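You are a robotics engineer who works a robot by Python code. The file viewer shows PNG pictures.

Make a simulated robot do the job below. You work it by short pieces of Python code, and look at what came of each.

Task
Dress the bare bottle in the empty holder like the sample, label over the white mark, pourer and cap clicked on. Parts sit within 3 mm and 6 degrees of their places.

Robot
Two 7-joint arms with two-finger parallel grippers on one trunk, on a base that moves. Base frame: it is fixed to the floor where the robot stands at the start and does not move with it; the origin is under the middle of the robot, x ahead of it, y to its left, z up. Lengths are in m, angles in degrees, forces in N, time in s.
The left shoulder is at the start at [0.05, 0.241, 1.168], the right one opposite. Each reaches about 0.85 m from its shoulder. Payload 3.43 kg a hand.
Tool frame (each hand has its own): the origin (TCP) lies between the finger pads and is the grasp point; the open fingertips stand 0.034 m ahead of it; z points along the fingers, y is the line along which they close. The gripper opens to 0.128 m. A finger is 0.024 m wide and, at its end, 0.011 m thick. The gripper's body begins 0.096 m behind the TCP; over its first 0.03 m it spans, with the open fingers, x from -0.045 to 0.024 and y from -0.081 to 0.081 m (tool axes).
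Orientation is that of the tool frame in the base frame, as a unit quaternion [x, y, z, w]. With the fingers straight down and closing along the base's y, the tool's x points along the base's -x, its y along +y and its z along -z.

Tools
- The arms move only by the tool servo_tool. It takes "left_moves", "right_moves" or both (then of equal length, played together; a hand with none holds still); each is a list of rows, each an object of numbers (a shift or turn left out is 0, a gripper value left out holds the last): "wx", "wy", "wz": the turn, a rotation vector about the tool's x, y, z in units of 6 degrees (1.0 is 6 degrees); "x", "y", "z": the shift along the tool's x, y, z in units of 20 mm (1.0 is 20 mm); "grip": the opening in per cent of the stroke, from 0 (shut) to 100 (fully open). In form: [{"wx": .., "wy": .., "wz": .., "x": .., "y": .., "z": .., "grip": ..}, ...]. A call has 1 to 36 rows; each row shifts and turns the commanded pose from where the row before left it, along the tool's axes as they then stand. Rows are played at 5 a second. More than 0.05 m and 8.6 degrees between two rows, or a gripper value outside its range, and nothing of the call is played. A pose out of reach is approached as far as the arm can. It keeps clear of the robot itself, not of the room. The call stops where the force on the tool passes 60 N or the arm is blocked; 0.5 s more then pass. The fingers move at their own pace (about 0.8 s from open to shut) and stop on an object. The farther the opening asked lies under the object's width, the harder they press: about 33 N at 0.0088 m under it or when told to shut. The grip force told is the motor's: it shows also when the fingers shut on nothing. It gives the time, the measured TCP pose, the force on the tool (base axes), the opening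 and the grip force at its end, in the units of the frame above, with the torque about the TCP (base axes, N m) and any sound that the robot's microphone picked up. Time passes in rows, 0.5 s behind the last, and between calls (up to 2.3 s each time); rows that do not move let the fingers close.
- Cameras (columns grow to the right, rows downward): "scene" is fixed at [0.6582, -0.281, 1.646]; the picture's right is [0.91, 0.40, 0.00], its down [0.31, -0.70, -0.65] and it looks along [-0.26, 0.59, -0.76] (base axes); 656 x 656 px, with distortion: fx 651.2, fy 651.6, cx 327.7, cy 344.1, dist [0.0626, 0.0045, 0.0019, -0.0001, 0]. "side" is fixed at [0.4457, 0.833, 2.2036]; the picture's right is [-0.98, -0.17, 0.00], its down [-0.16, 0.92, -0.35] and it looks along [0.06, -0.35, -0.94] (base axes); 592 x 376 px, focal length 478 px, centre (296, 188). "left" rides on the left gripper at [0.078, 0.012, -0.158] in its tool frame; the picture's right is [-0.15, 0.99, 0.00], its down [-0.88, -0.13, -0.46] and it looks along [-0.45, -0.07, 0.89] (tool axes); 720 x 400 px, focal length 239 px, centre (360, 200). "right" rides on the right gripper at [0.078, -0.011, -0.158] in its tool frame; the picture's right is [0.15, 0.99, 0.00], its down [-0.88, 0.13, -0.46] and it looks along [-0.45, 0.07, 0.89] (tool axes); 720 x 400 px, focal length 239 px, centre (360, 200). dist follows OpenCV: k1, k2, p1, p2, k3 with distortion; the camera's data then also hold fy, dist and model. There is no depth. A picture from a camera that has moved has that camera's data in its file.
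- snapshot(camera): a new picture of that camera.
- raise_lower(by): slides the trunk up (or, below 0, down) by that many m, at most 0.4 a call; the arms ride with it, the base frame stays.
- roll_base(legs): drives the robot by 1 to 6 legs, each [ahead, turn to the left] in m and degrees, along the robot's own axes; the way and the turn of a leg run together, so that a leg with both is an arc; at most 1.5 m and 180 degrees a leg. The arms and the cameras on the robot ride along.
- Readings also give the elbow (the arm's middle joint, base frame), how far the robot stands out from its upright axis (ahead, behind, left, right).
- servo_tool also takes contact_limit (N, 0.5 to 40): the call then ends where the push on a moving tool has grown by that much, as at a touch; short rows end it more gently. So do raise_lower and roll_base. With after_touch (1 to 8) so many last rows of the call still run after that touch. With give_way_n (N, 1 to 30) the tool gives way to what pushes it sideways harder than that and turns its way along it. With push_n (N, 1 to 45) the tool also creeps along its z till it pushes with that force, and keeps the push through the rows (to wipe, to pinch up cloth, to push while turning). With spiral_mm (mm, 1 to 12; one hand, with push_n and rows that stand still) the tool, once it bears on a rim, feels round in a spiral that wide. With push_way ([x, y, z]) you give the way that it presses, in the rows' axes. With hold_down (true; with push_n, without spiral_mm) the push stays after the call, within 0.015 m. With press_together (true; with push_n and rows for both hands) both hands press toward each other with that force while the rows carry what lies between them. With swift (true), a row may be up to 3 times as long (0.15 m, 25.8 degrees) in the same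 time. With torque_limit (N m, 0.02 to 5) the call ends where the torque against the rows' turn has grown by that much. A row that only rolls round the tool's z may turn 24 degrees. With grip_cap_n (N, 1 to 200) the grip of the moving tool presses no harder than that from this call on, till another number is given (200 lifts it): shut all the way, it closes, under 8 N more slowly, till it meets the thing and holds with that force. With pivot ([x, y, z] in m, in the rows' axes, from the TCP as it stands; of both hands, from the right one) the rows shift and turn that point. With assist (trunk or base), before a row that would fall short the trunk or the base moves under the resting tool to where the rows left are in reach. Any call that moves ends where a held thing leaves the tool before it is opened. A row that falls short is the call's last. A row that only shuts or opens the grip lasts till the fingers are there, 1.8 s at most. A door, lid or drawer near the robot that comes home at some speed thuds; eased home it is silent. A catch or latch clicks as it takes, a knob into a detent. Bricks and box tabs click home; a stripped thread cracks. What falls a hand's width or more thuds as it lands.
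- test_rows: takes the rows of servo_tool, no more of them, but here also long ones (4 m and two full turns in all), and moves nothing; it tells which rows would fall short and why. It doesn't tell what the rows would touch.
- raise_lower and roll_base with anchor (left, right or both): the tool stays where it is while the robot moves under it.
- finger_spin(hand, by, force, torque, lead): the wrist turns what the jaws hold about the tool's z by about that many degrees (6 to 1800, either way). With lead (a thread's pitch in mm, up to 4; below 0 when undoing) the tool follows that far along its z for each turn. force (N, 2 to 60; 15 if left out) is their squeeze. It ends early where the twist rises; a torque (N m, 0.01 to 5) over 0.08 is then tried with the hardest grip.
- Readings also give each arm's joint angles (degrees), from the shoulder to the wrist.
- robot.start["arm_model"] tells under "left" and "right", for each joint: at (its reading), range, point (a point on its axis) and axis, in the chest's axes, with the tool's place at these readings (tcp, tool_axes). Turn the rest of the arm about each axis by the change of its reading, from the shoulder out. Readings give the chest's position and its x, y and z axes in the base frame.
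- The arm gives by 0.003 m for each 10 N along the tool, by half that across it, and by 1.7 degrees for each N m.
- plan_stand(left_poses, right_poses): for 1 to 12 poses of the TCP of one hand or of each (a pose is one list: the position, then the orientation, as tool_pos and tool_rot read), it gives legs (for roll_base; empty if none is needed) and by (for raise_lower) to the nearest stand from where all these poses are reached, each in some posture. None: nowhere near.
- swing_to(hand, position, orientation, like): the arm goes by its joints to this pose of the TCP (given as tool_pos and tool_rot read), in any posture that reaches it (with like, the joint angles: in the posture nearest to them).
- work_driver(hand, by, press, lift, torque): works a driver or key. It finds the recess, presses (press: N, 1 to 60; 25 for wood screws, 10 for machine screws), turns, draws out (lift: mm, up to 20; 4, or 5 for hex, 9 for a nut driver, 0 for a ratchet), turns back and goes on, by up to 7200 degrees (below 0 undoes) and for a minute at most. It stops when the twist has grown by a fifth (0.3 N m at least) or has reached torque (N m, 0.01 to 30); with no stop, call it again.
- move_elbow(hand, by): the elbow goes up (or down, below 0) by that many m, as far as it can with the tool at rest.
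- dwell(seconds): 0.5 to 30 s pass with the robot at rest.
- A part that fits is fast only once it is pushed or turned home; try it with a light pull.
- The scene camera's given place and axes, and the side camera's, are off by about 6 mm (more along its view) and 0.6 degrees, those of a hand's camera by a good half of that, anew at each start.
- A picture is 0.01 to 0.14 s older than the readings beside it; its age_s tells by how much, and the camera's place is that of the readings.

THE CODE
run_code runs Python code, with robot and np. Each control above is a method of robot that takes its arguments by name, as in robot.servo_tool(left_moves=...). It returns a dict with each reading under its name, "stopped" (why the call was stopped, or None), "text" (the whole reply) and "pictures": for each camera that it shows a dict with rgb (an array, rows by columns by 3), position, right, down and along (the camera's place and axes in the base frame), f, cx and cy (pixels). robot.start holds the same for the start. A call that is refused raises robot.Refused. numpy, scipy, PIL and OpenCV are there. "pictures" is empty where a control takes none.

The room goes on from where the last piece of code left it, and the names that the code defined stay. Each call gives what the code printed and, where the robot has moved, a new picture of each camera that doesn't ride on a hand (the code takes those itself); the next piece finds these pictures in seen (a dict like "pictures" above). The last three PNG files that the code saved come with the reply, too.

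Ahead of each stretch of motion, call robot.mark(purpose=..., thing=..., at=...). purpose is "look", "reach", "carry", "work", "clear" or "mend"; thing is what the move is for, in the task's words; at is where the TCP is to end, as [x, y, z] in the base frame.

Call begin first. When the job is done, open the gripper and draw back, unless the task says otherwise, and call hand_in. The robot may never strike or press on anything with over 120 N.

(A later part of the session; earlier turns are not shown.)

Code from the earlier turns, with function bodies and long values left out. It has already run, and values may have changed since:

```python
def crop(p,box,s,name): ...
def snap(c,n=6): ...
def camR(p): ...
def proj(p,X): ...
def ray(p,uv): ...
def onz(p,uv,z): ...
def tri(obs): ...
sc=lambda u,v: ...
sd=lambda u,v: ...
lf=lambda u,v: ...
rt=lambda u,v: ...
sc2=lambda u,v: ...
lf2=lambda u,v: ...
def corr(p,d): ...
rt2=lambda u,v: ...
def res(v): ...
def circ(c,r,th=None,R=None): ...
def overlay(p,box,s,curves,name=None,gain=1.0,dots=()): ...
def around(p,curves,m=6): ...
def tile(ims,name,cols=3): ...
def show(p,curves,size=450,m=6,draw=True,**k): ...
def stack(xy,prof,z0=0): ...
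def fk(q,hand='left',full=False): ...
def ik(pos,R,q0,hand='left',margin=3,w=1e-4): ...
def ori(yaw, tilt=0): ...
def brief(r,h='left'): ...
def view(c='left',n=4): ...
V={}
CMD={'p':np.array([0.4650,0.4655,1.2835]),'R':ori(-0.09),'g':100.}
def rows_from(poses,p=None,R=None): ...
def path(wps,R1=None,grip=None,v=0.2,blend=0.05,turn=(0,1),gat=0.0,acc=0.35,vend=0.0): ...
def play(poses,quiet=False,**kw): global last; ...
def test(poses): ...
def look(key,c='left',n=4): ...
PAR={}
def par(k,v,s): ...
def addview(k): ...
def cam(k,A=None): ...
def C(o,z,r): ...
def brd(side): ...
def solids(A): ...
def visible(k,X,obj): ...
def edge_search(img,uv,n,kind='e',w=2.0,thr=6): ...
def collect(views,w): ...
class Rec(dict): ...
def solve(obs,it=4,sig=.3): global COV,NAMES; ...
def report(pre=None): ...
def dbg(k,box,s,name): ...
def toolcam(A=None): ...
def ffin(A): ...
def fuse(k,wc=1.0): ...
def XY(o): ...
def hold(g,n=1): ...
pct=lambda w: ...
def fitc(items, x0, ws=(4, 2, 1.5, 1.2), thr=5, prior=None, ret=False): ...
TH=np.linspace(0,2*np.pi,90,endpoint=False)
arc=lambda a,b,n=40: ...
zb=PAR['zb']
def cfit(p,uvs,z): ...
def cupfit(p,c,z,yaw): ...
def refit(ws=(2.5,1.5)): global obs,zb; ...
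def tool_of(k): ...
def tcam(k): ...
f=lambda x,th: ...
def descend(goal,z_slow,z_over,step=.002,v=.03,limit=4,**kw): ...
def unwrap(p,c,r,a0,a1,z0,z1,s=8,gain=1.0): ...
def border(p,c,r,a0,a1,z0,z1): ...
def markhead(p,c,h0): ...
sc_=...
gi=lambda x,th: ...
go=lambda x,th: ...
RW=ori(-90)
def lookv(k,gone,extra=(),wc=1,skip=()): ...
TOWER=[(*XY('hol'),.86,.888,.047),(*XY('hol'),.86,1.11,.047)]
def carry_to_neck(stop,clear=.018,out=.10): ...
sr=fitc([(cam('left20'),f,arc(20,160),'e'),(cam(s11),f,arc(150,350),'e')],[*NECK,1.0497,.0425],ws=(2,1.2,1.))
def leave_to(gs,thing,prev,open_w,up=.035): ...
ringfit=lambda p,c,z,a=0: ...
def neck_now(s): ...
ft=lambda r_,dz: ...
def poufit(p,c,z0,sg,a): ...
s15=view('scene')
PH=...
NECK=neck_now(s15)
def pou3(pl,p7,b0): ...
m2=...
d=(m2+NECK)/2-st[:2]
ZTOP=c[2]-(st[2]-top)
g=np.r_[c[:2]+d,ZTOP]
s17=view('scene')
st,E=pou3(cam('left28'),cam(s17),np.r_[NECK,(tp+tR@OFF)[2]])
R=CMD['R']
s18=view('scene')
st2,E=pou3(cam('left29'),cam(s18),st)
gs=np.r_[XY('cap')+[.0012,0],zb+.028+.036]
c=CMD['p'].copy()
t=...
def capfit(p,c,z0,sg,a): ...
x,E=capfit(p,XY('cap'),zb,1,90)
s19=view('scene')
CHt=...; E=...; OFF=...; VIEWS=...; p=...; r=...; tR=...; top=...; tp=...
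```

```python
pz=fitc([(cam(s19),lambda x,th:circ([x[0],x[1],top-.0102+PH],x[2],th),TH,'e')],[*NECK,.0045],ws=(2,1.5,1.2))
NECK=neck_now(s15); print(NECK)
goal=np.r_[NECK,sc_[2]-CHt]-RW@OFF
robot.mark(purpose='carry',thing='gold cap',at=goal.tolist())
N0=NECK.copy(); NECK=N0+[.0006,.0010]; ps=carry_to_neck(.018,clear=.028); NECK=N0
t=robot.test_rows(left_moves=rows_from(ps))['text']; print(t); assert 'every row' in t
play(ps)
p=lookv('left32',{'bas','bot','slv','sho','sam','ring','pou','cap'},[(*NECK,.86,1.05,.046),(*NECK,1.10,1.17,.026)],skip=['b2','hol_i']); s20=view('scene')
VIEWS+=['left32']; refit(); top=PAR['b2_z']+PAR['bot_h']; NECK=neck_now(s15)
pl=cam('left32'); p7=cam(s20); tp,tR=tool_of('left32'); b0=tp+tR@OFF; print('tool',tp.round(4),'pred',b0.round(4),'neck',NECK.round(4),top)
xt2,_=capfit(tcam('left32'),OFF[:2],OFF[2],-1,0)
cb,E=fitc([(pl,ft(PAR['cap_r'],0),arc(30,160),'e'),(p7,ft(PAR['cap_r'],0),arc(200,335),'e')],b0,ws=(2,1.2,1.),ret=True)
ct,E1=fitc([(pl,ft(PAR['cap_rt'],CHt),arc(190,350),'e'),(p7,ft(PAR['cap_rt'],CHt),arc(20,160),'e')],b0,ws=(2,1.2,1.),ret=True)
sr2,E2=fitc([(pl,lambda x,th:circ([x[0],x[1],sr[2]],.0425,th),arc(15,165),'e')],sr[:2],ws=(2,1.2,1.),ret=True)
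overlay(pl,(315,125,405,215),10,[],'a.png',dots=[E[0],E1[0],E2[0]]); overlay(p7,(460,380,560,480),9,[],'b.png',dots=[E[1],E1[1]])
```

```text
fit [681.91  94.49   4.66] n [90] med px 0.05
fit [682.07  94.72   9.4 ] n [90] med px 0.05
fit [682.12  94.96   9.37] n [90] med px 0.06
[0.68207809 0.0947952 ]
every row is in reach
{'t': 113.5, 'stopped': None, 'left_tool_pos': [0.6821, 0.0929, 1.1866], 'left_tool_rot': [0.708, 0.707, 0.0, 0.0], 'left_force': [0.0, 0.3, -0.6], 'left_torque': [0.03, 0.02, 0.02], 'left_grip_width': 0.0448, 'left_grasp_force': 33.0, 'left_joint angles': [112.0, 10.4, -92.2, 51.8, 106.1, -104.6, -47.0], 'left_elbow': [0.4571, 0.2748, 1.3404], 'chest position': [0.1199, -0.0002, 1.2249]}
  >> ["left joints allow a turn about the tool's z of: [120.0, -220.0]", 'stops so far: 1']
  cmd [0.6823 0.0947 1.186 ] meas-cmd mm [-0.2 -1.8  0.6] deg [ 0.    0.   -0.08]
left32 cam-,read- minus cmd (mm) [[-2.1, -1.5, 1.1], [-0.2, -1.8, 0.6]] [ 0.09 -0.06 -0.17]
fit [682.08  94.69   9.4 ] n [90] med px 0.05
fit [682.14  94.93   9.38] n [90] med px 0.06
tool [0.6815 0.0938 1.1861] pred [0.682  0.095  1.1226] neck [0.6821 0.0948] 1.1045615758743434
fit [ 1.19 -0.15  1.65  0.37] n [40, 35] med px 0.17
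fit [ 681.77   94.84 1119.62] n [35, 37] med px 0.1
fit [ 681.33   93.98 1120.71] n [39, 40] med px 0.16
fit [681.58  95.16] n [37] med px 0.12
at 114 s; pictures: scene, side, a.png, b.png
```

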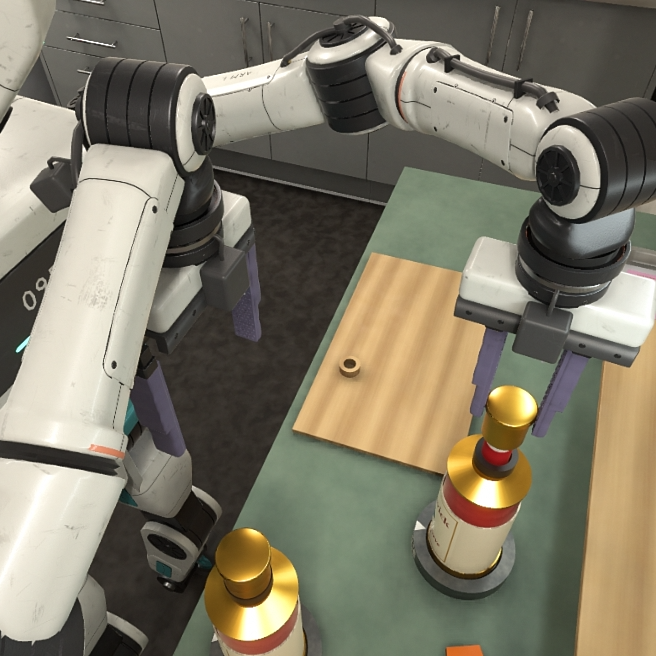

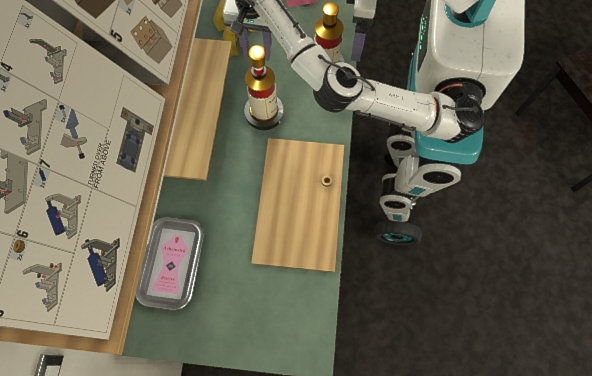

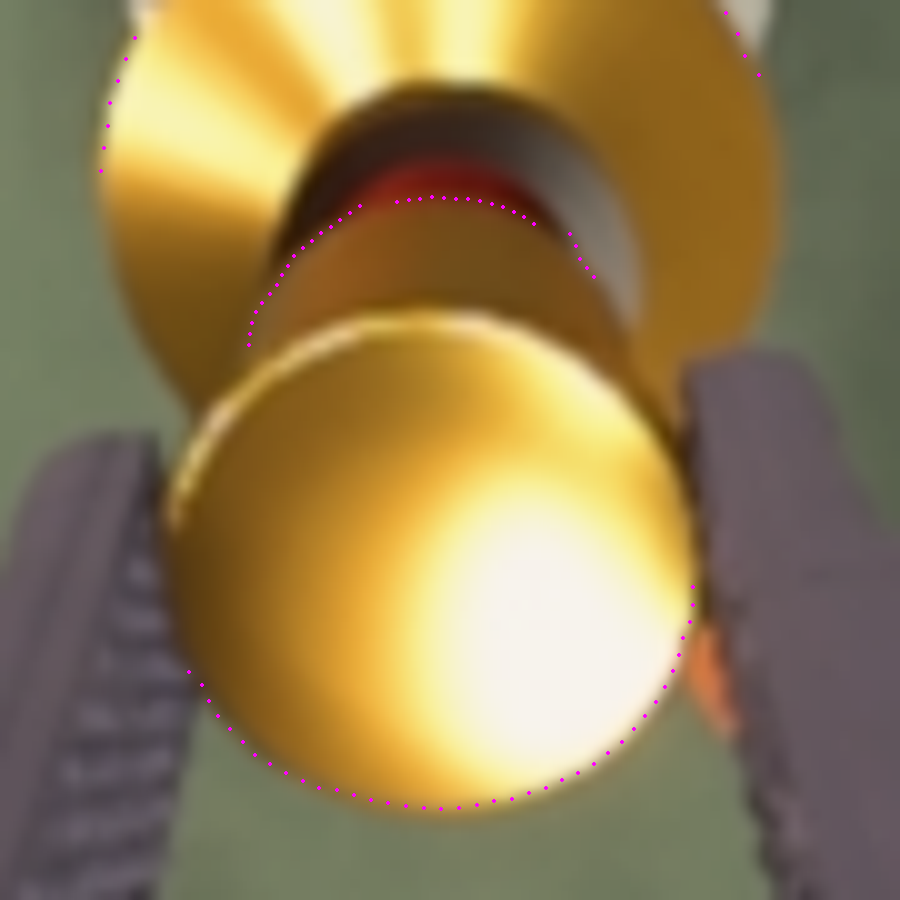

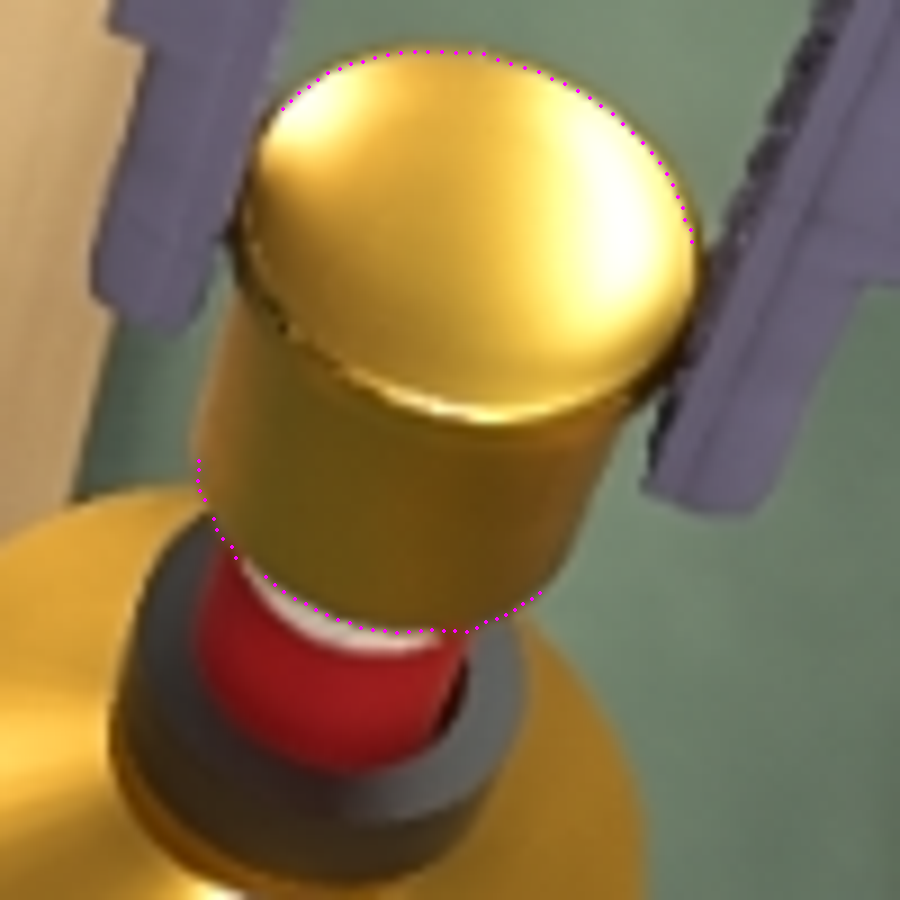

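```python
c=CMD['p'].copy(); g=c+np.r_[.0003,0,1.0848-b0[2]]; h0=c[2]-g[2]
zs=np.r_[h0-.002,h0-.005,h0-.008,h0-.011,np.linspace(h0-.0145,.008,5),np.arange(.006,-.0031,-.0015)]
R=CMD['R']; r=play([(g+[0,0,z],R,None) for z in zs],contact_limit=10); print(len(zs),g)
if r['stopped']: CMD['p'][:2]=g[:2]; CMD['R']=R
look('left33'); fuse('left33',0); s21=view('scene'); addview('left33')
tp,tR=tool_of('left33'); b1=tp+tR@OFF; print('cap bottom',b1.round(4))
ct2=fitc([(cam('left33'),ft(PAR['cap_rt'],CHt),arc(190,350),'e'),(cam(s21),ft(PAR['cap_rt'],CHt),arc(20,160),'e')],b1-[0,0,.002],ws=(2,1.2,1.)); print('sank mm',(ct[2]-ct2[2])*1000)
crop(V['left33'],(305,115,415,225),8,'a.png'); crop(s21,(450,395,555,500),8,'b.png')
```

```text
{'t': 117.4, 'stopped': "stopped in row 16 (left hand): the force on the tool changed by as much as was asked; the commanded pose now lies on the row's line, as far along as the tool got", 'left_tool_pos': [0.6811, 0.0944, 1.1505], 'left_tool_rot': [0.708, 0.707, 0.0, 0.001], 'left_force': [1.0, -0.2, 0.7], 'left_torque': [0.0, -0.02, 0.03], 'left_grip_width': 0.0448, 'left_grasp_force': 33.0, 'left_joint angles': [108.5, 12.6, -92.1, 56.7, 104.1, -101.4, -44.9], 'left_elbow': [0.4616, 0.2908, 1.3232], 'chest position': [0.1196, -0.0003, 1.2248]}
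  >> ["left joints allow a turn about the tool's z of: [120.0, -220.0]", 'stops so far: 1', "stopped in row 16 (left hand): the force on the tool changed by as much as was asked; the commanded pose now lies on the row's line, as far along as the tool got"]
  cmd [0.6811 0.0944 1.1505] meas-cmd mm [0. 0. 0.] deg [0. 0. 0.]
16 [0.68255145 0.09467463 1.1482271 ]
left33 cam-,read- minus cmd (mm) [[-1.9, -2.7, -0.1], [-1.5, -0.3, 0.0]] [ 0.02 -0.06 -0.2 ]
cap bottom [0.6814 0.0943 1.0869]
fit [ 681.47   94.42 1086.67] n [35, 40] med px 0.14
sank mm 34.0389052516159
at 117 s; pictures: scene, side, a.png, b.png
```

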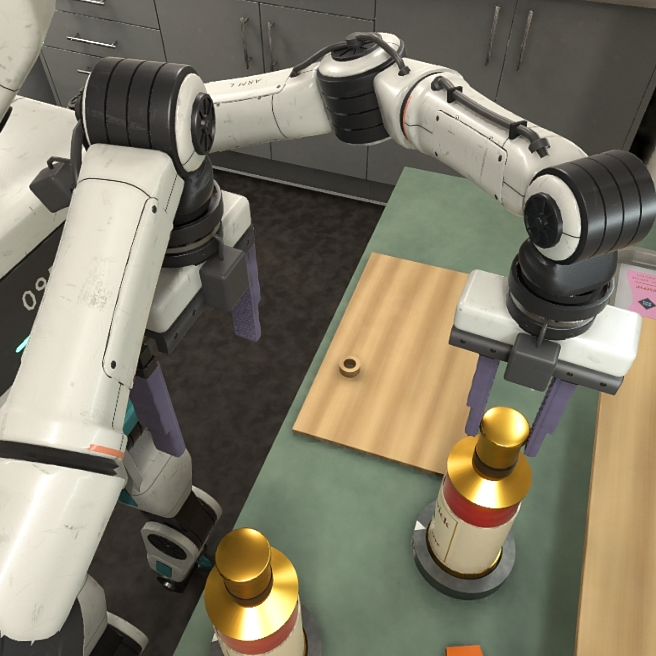

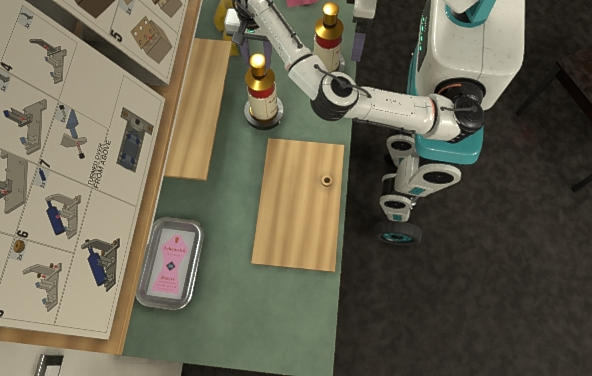

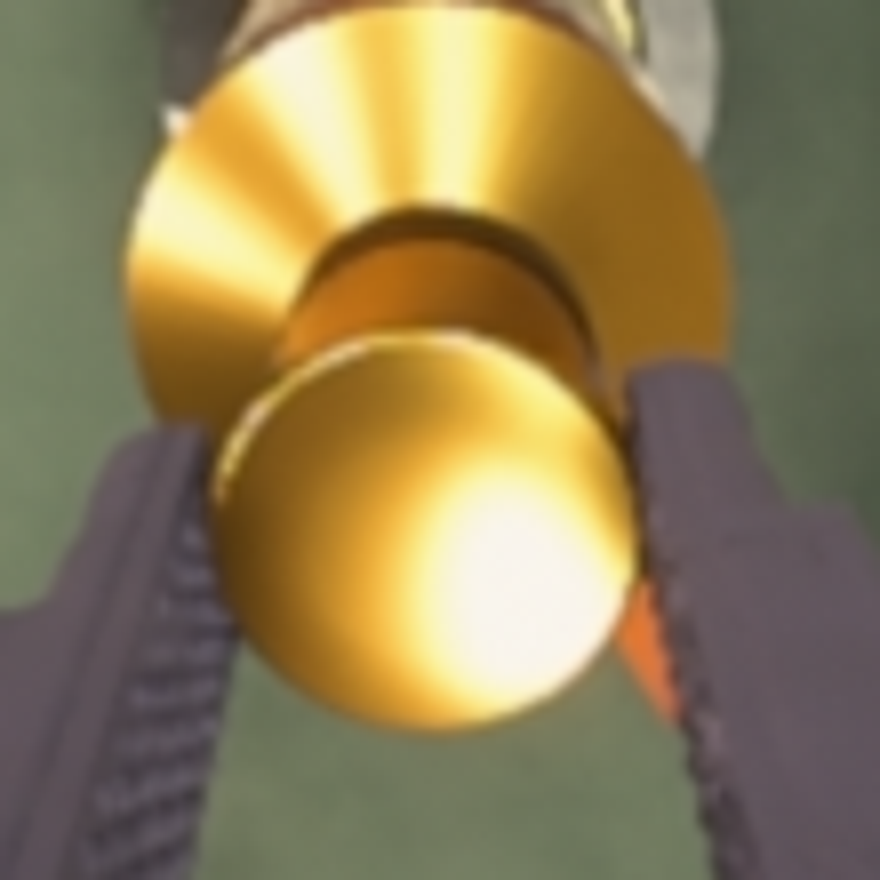

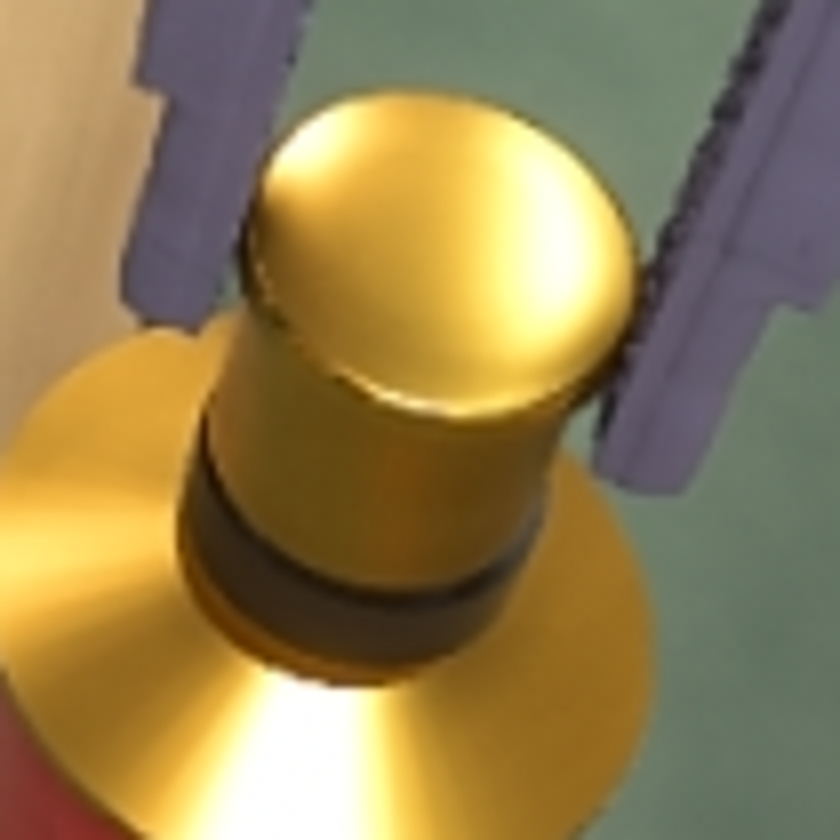

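```python
robot.mark(purpose='work',thing='gold cap',at=g.tolist())
c=CMD['p'].copy(); R=CMD['R']
r=play([(c+[0,0,z],R,None) for z in np.arange(-.0015,-.0091,-.0015)],contact_limit=28)
if r['stopped']: CMD['p'][:2]=g[:2]; CMD['R']=R
look('left34'); fuse('left34',0); s22=view('scene'); addview('left34')
tp,tR=tool_of('left34'); b1=tp+tR@OFF; print('cap bottom',b1.round(4))
ct3=fitc([(cam('left34'),ft(PAR['cap_rt'],CHt),arc(190,350),'e'),(cam(s22),ft(PAR['cap_rt'],CHt),arc(20,160),'e')],b1,ws=(2.5,1.2,1.)); print('sank mm',(ct2[2]-ct3[2])*1000)
crop(s22,(450,395,555,500),8,'b.png'); crop(s22,(190,520,315,645),7,'c.png')
```

```text
{'t': 118.9, 'stopped': None, 'left_tool_pos': [0.6806, 0.0946, 1.1483], 'left_tool_rot': [0.707, 0.707, 0.0, 0.002], 'left_force': [0.7, 0.4, 15.7], 'left_torque': [0.03, 0.15, 0.04], 'left_grip_width': 0.0448, 'left_grasp_force': 33.1, 'left_joint angles': [108.2, 12.9, -92.0, 57.2, 103.9, -101.2, -44.6], 'left_elbow': [0.4619, 0.2896, 1.3211], 'chest position': [0.119, -0.001, 1.2256]}
  >> ["left joints allow a turn about the tool's z of: [120.0, -220.0]", 'heard: snap', 'stops so far: 1']
  cmd [0.6826 0.0947 1.1415] meas-cmd mm [-2.  -0.1  6.8] deg [-0.16 -0.16 -0.  ]
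left34 cam-,read- minus cmd (mm) [[-2.2, -0.9, 7.9], [-2.0, -0.1, 6.8]] [ 0.05 -0.16 -0.06]
cap bottom [0.6811 0.0953 1.0854]
fit [ 680.73   94.97 1084.45] n [39, 40] med px 0.14
sank mm 2.2177001142364983
at 119 s; pictures: scene, side, b.png, c.png
```

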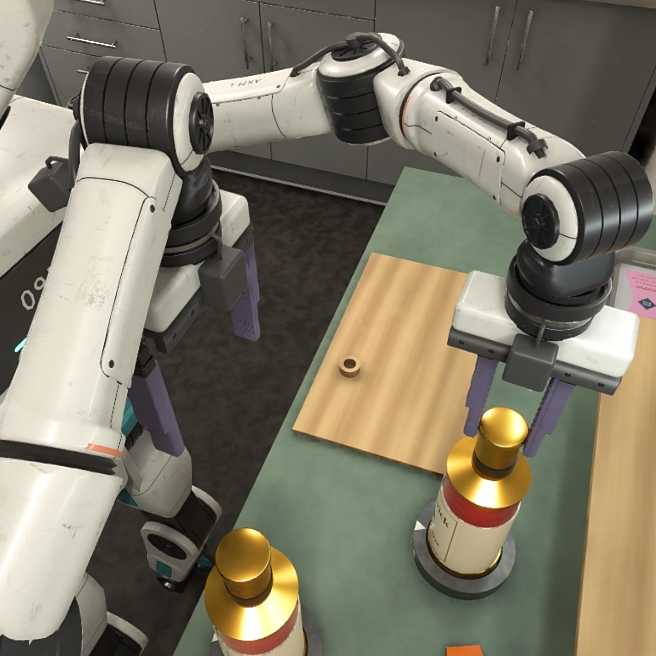

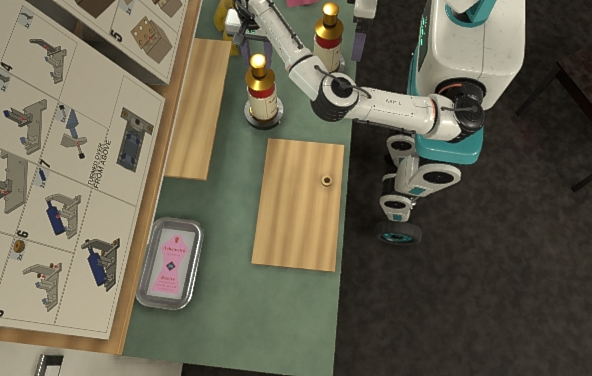

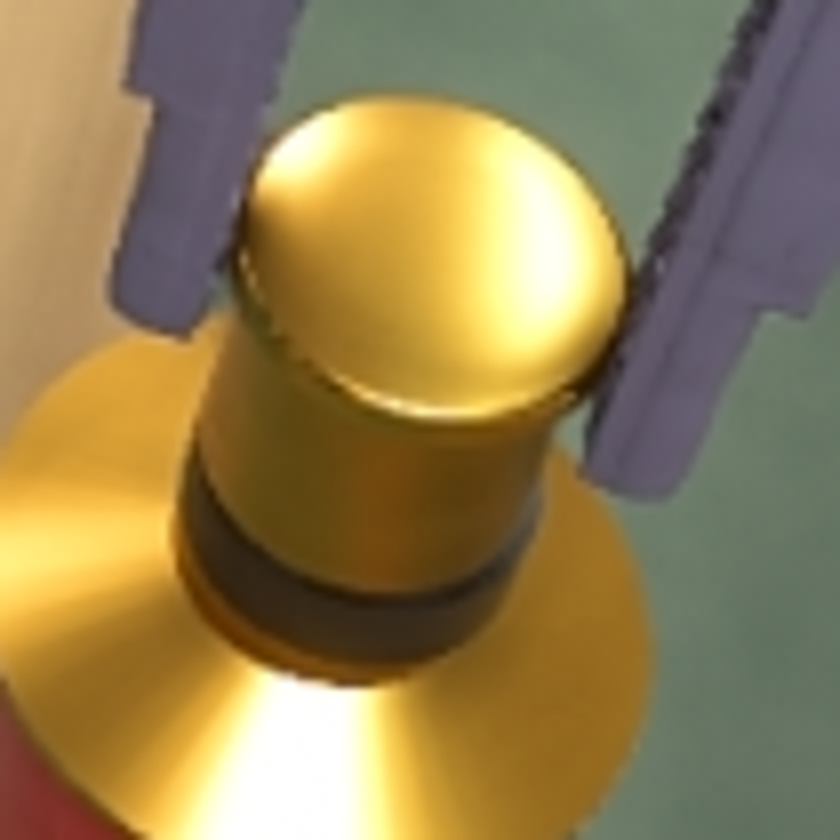

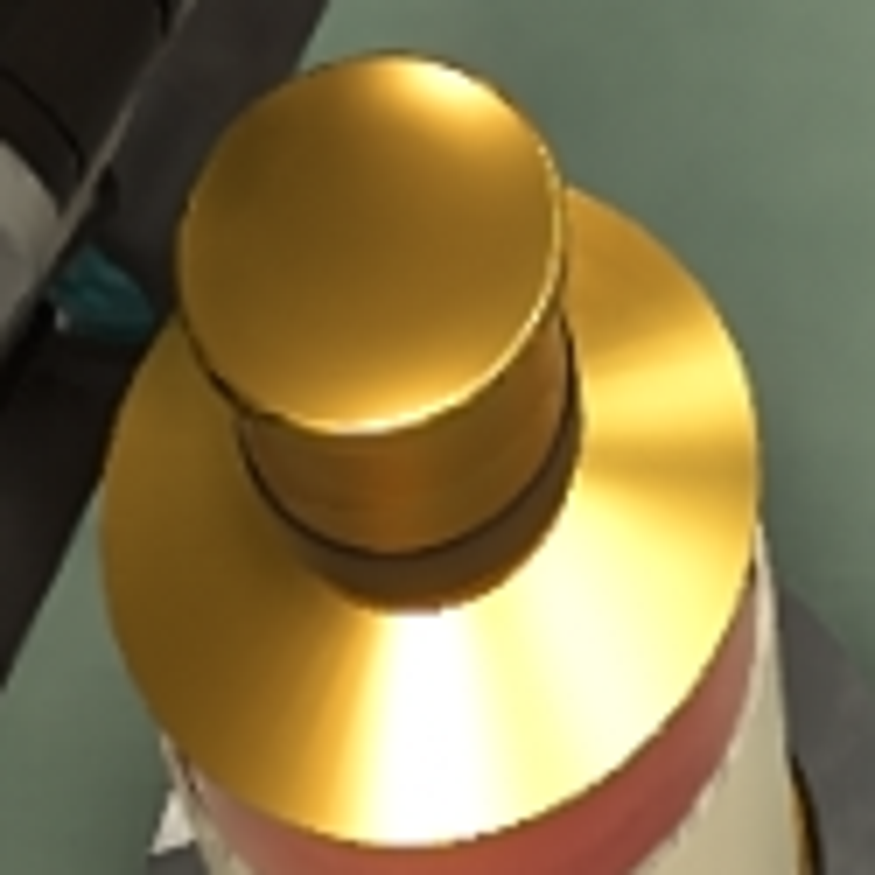

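```python
c=CMD['p'].copy(); R=CMD['R']
r=play([(c+[0,0,z],R,None) for z in [.003,.006,.008,.009,.009,.009,.009]])
look('left35'); fuse('left35',0); s23=view('scene'); addview('left35')
ct4=fitc([(cam('left35'),ft(PAR['cap_rt'],CHt),arc(190,350),'e'),(cam(s23),ft(PAR['cap_rt'],CHt),arc(20,160),'e')],ct3,ws=(2.5,1.2,1.)); print('rose mm',(ct4[2]-ct3[2])*1000)
crop(s23,(450,395,555,500),8,'b.png')
```

```text
{'t': 120.4, 'stopped': None, 'left_tool_pos': [0.6815, 0.0945, 1.1493], 'left_tool_rot': [0.707, 0.707, -0.001, -0.001], 'left_force': [-1.3, 0.3, -3.8], 'left_torque': [-0.07, 0.11, 0.02], 'left_grip_width': 0.0448, 'left_grasp_force': 33.0, 'left_joint angles': [108.2, 12.6, -91.8, 56.6, 103.9, -101.6, -44.9], 'left_elbow': [0.461, 0.2885, 1.3229], 'chest position': [0.1196, 0.0003, 1.2243]}
  >> ["left joints allow a turn about the tool's z of: [120.0, -220.0]", 'stops so far: 1']
  cmd [0.6826 0.0947 1.1505] meas-cmd mm [-1.1 -0.2 -1.2] deg [-0.    0.16 -0.  ]
left35 cam-,read- minus cmd (mm) [[-1.1, -0.6, -0.2], [-1.1, -0.2, -1.2]] [-0.1   0.19 -0.14]
fit [ 681.65   94.79 1084.92] n [39, 40] med px 0.14
rose mm 0.4713233741673317
at 120 s; pictures: scene, side, b.png
```

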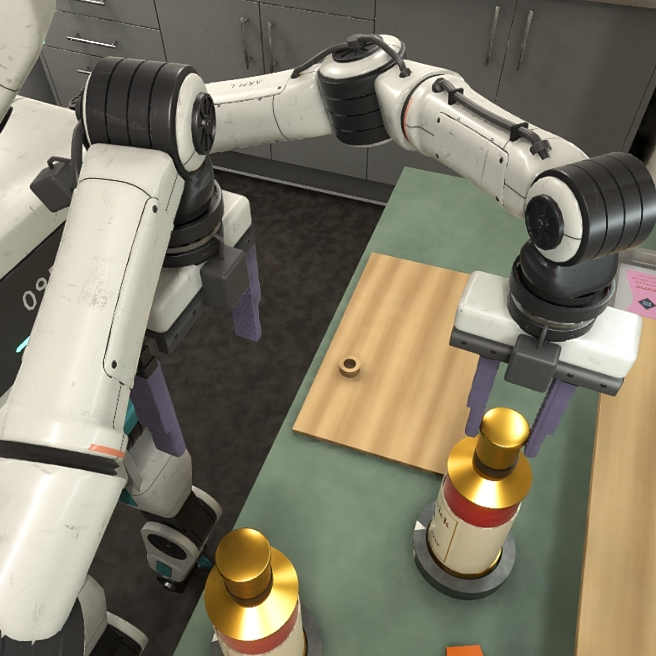

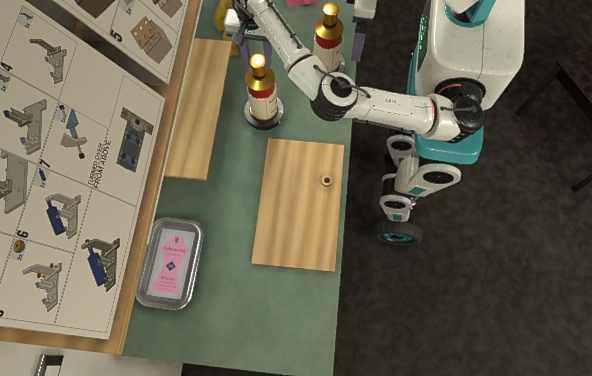

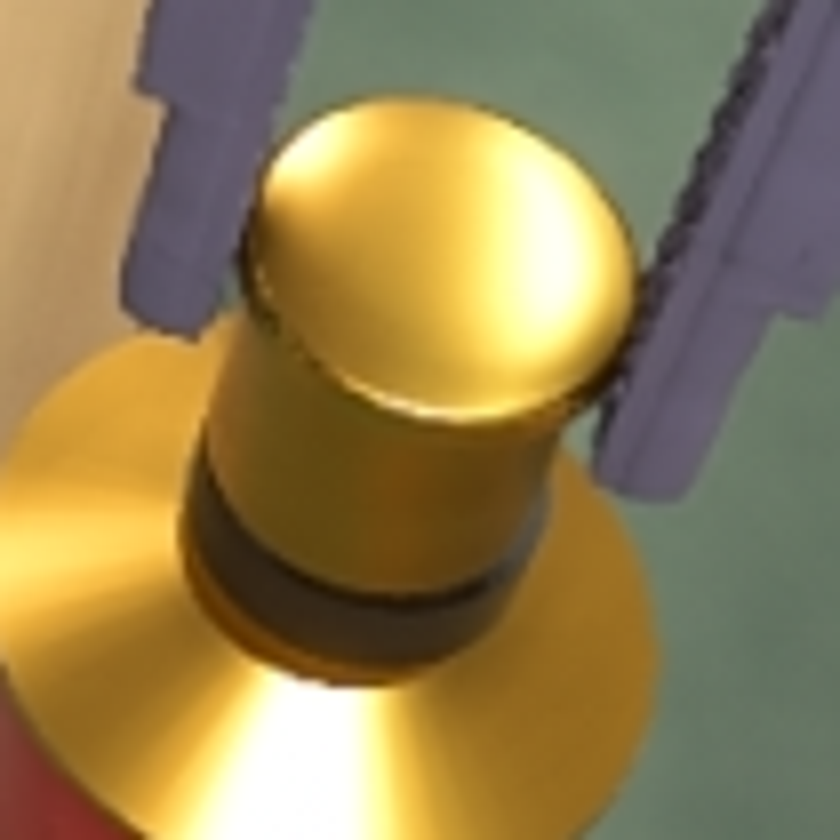

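```python
c=CMD['p'].copy(); end=np.array([.57,.27,1.22])
robot.mark(purpose='clear',thing='gold cap',at=end.tolist())
play(hold(pct(.085)),quiet=True)
play(path([c+[0,0,.04],c+[-.01,.08,.055],end],grip=100,v=.18,blend=[.025,.04]))
sf=view('scene'); df=view('side'); pf=cam(sf); pd=cam(df)
print('-- work')
fs=fitc([(pf,f,arc(130,410),'e'),(pd,f,arc(-20,200),'e')],[*NECK,1.0497,.0425],ws=(2,1.2,1.))
fc=fitc([(pf,ft(.0221,0),arc(0,180),'e'),(pd,ft(.0221,0),arc(190,380),'e')],[*NECK,1.1285],ws=(2,1.2,1.))
fl=fitc([(pf,ft(.0405,0),arc(215,320),'e'),(pd,ft(.0405,0),arc(55,160),'e')],[*NECK,1.0],ws=(2,1.2,1.))
print('-- sample')
S=XY('sam')
fitc([(pf,f,arc(200,410),'e'),(pd,f,arc(-20,200),'e')],[*S,1.0497,.0425],ws=(2,1.2,1.))
fitc([(pf,ft(.0221,0),arc(60,220),'e'),(pd,ft(.0221,0),arc(180,360),'e')],[*S,1.1285],ws=(2,1.2,1.))
fitc([(pf,ft(.0405,0),arc(320,375),'e'),(pd,ft(.0405,0),arc(40,145),'e')],[*S,1.0],ws=(2,1.2,1.))
rb=border(pf,fl[:2],.0425,240,262,.896,.98); lb=border(pd,fl[:2],.0425,104,124,.896,.98)
print('label centre',rb-67.3,lb+67.3,'mark',markhead(pf,XY('hol'),183))
print('cork',fitc([(pf,lambda x,th:circ([x[0],x[1],zb+PAR['cork_h']],x[2],th),TH,'e')],[*XY('cork'),.009],ws=(2,1.2)),XY('cork'))
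crop(sf,(180,390,560,656),3.5,'a.png'); crop(df,(225,0,360,140),7,'b.png')
```

```text
{'t': 123.5, 'stopped': None, 'left_tool_pos': [0.5699, 0.2692, 1.2189], 'left_tool_rot': [0.709, 0.705, 0.0, 0.001], 'left_force': [0.6, 0.2, 0.1], 'left_torque': [-0.03, -0.01, 0.01], 'left_grip_width': 0.1277, 'left_grasp_force': 0.0, 'left_joint angles': [124.4, 47.3, -96.4, 89.7, 113.9, -108.9, -44.9], 'left_elbow': [0.3591, 0.4548, 1.3506], 'chest position': [0.1194, 0.0004, 1.2241]}
  >> ["left joints allow a turn about the tool's z of: [130.0, -230.0]", 'stops so far: 1']
  cmd [0.57 0.27 1.22] meas-cmd mm [-0.1 -0.8 -1.1] deg [-0.08 -0.08 -0.32]
-- work
fit [ 681.96   94.68 1049.43   42.56] n [40, 29] med px 0.09
fit [ 681.76   94.74 1128.47] n [40, 40] med px 0.14
fit [ 681.63   93.06 1003.75] n [40, 13] med px 0.1
-- sample
fit [ 513.18 -109.66 1048.65   42.55] n [39, 39] med px 0.13
fit [ 512.   -108.79 1125.29] n [40, 33] med px 0.19
fit [ 513.65 -110.27 1002.09] n [40, 40] med px 0.12
label centre 183.82500000000005 183.425 mark [183.2 183.3 183.3]
fit [448.94 301.32   9.45] n [90] med px 0.05
cork [0.4489372  0.30131787 0.00944837] [0.44906109 0.30128654]
at 124 s; pictures: scene, side, a.png, b.png
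```

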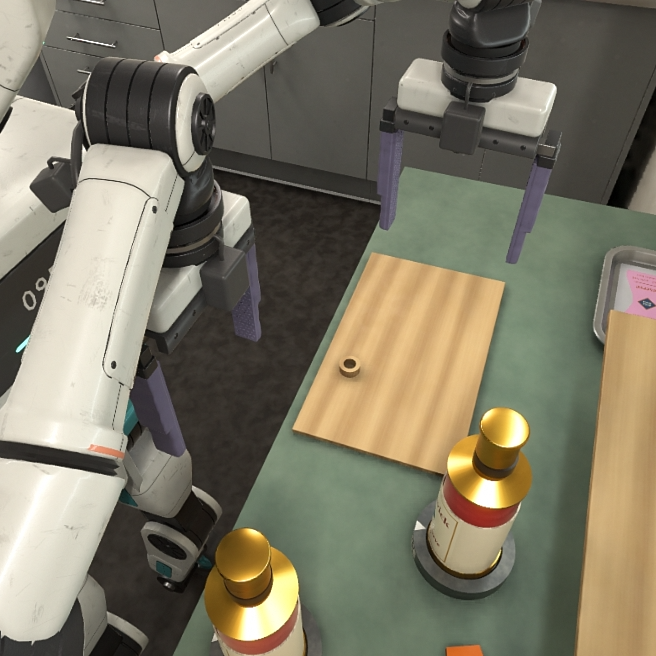

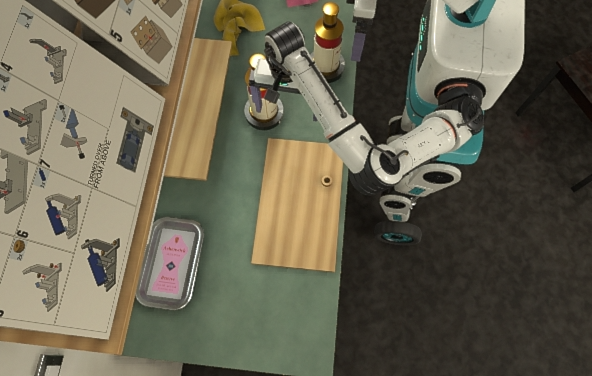

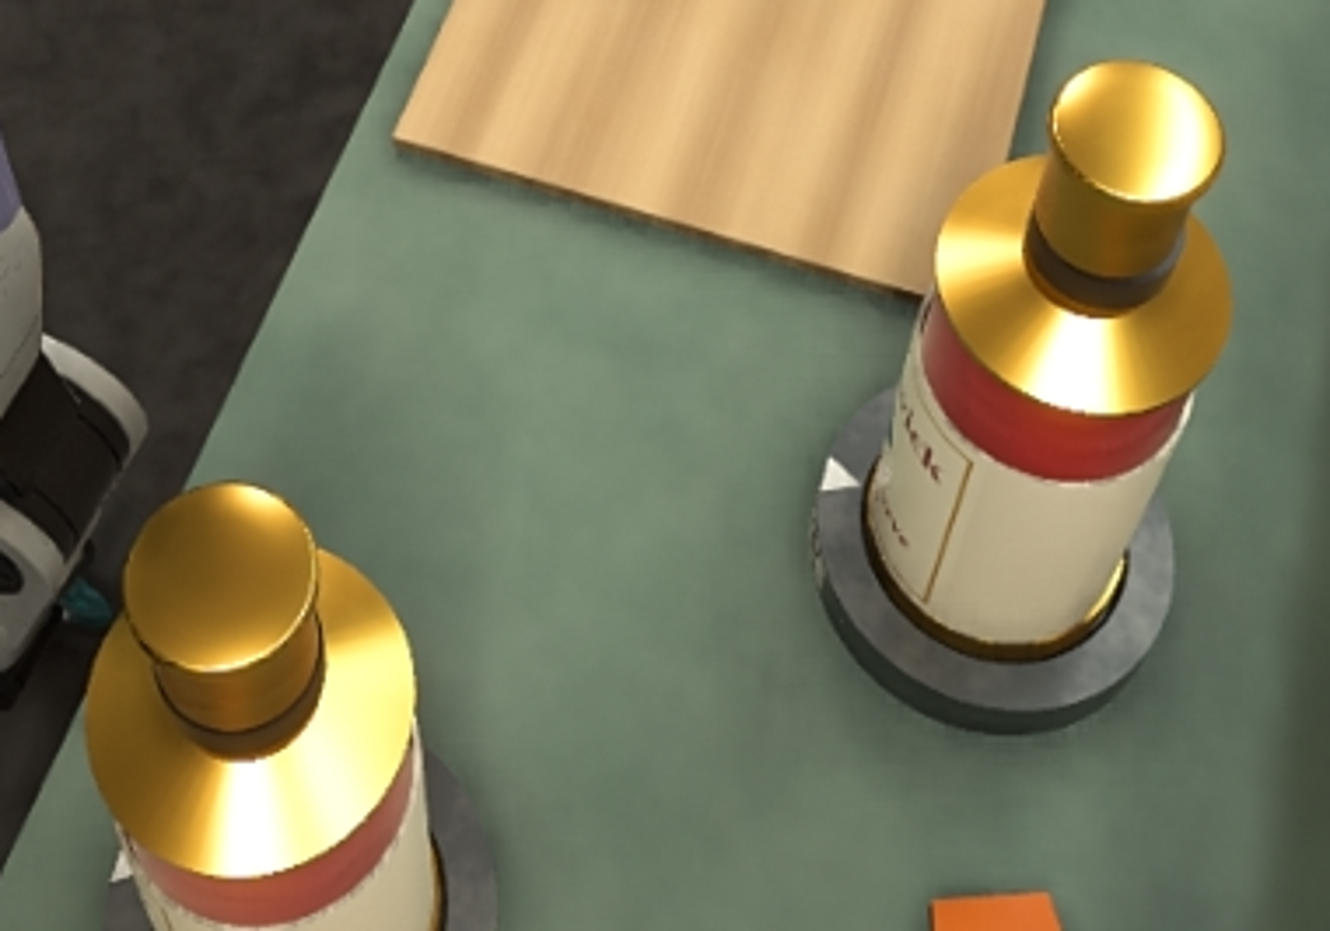

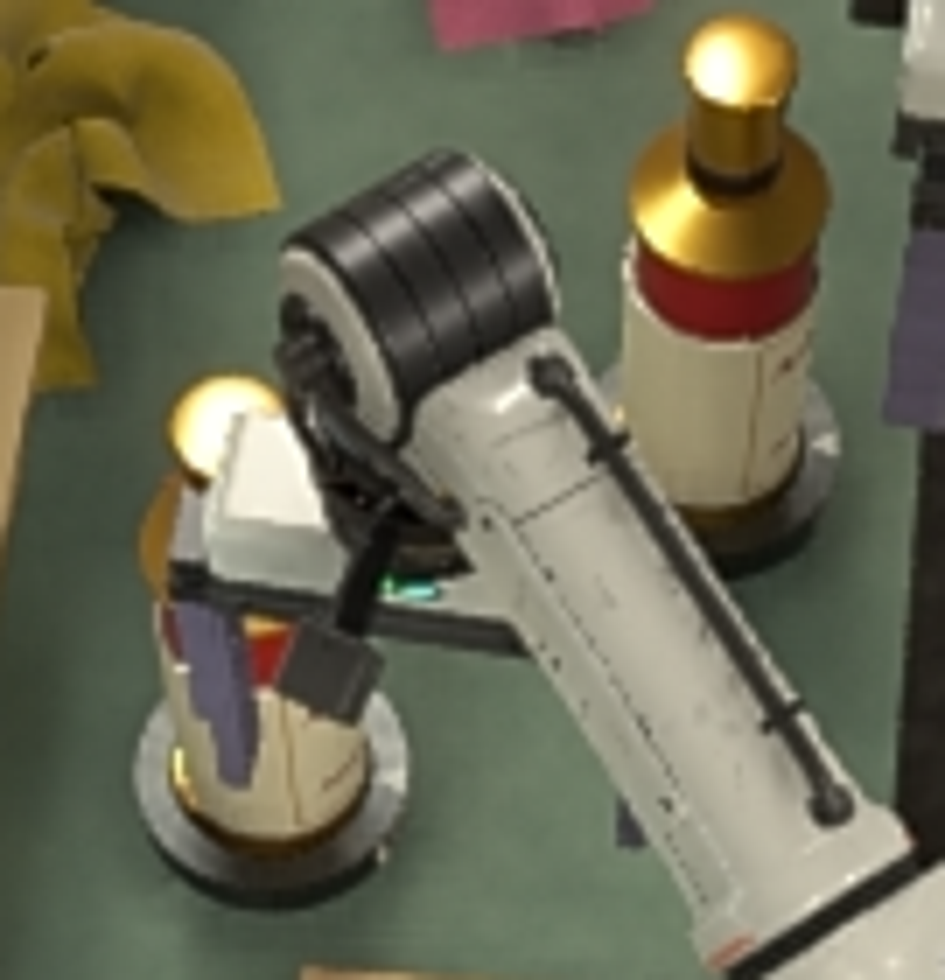

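```python
L=[cam(k) for k in ['left0','left1']]
print('sample cap rim, cap foot, sleeve top')
fitc([(pf,ft(.0221,0),arc(60,220),'e')]+[(q,ft(.0221,0),arc(230,350),'e') for q in L],[*S,1.1285],ws=(2,1.2,1.))
fitc([(pf,ft(.0203,0),arc(250,370),'e')]+[(q,ft(.0203,0),arc(50,160),'e') for q in L],[*S,1.085],ws=(1.5,1.2,1.))
fitc([(pf,ft(.0405,0),arc(320,375),'e')]+[(q,ft(.0405,0),arc(45,160),'e') for q in L+[cam('left9')]],[*S,1.001],ws=(2,1.2,1.))
print('work cap rim, cap foot, sleeve top (axis fixed)')
for r_,z,a in [(.0221,1.1285,arc(20,160)),(.0203,1.085,arc(215,320)),(.0405,1.001,arc(215,320))]:
    fitc([(pf,lambda x,th:circ([*NECK,x[0]],r_,th),a,'e')],[z],ws=(1.5,1.2,1.))
```

```text
sample cap rim, cap foot, sleeve top
fit [ 513.39 -110.37 1129.52] n [40, 30, 18] med px 0.13
fit [ 513.27 -109.84 1085.61] n [40, 40, 38] med px 0.09
fit [ 513.61 -110.26 1001.96] n [40, 40, 40, 33] med px 0.14
work cap rim, cap foot, sleeve top (axis fixed)
fit [1128.5] n [40] med px 0.07
fit [1086.02] n [40] med px 0.15
fit [1000.44] n [40] med px 0.18
at 124 s; pictures: none, as the robot has not moved
```

Request:
hand_in()

```text
Handed in.
```

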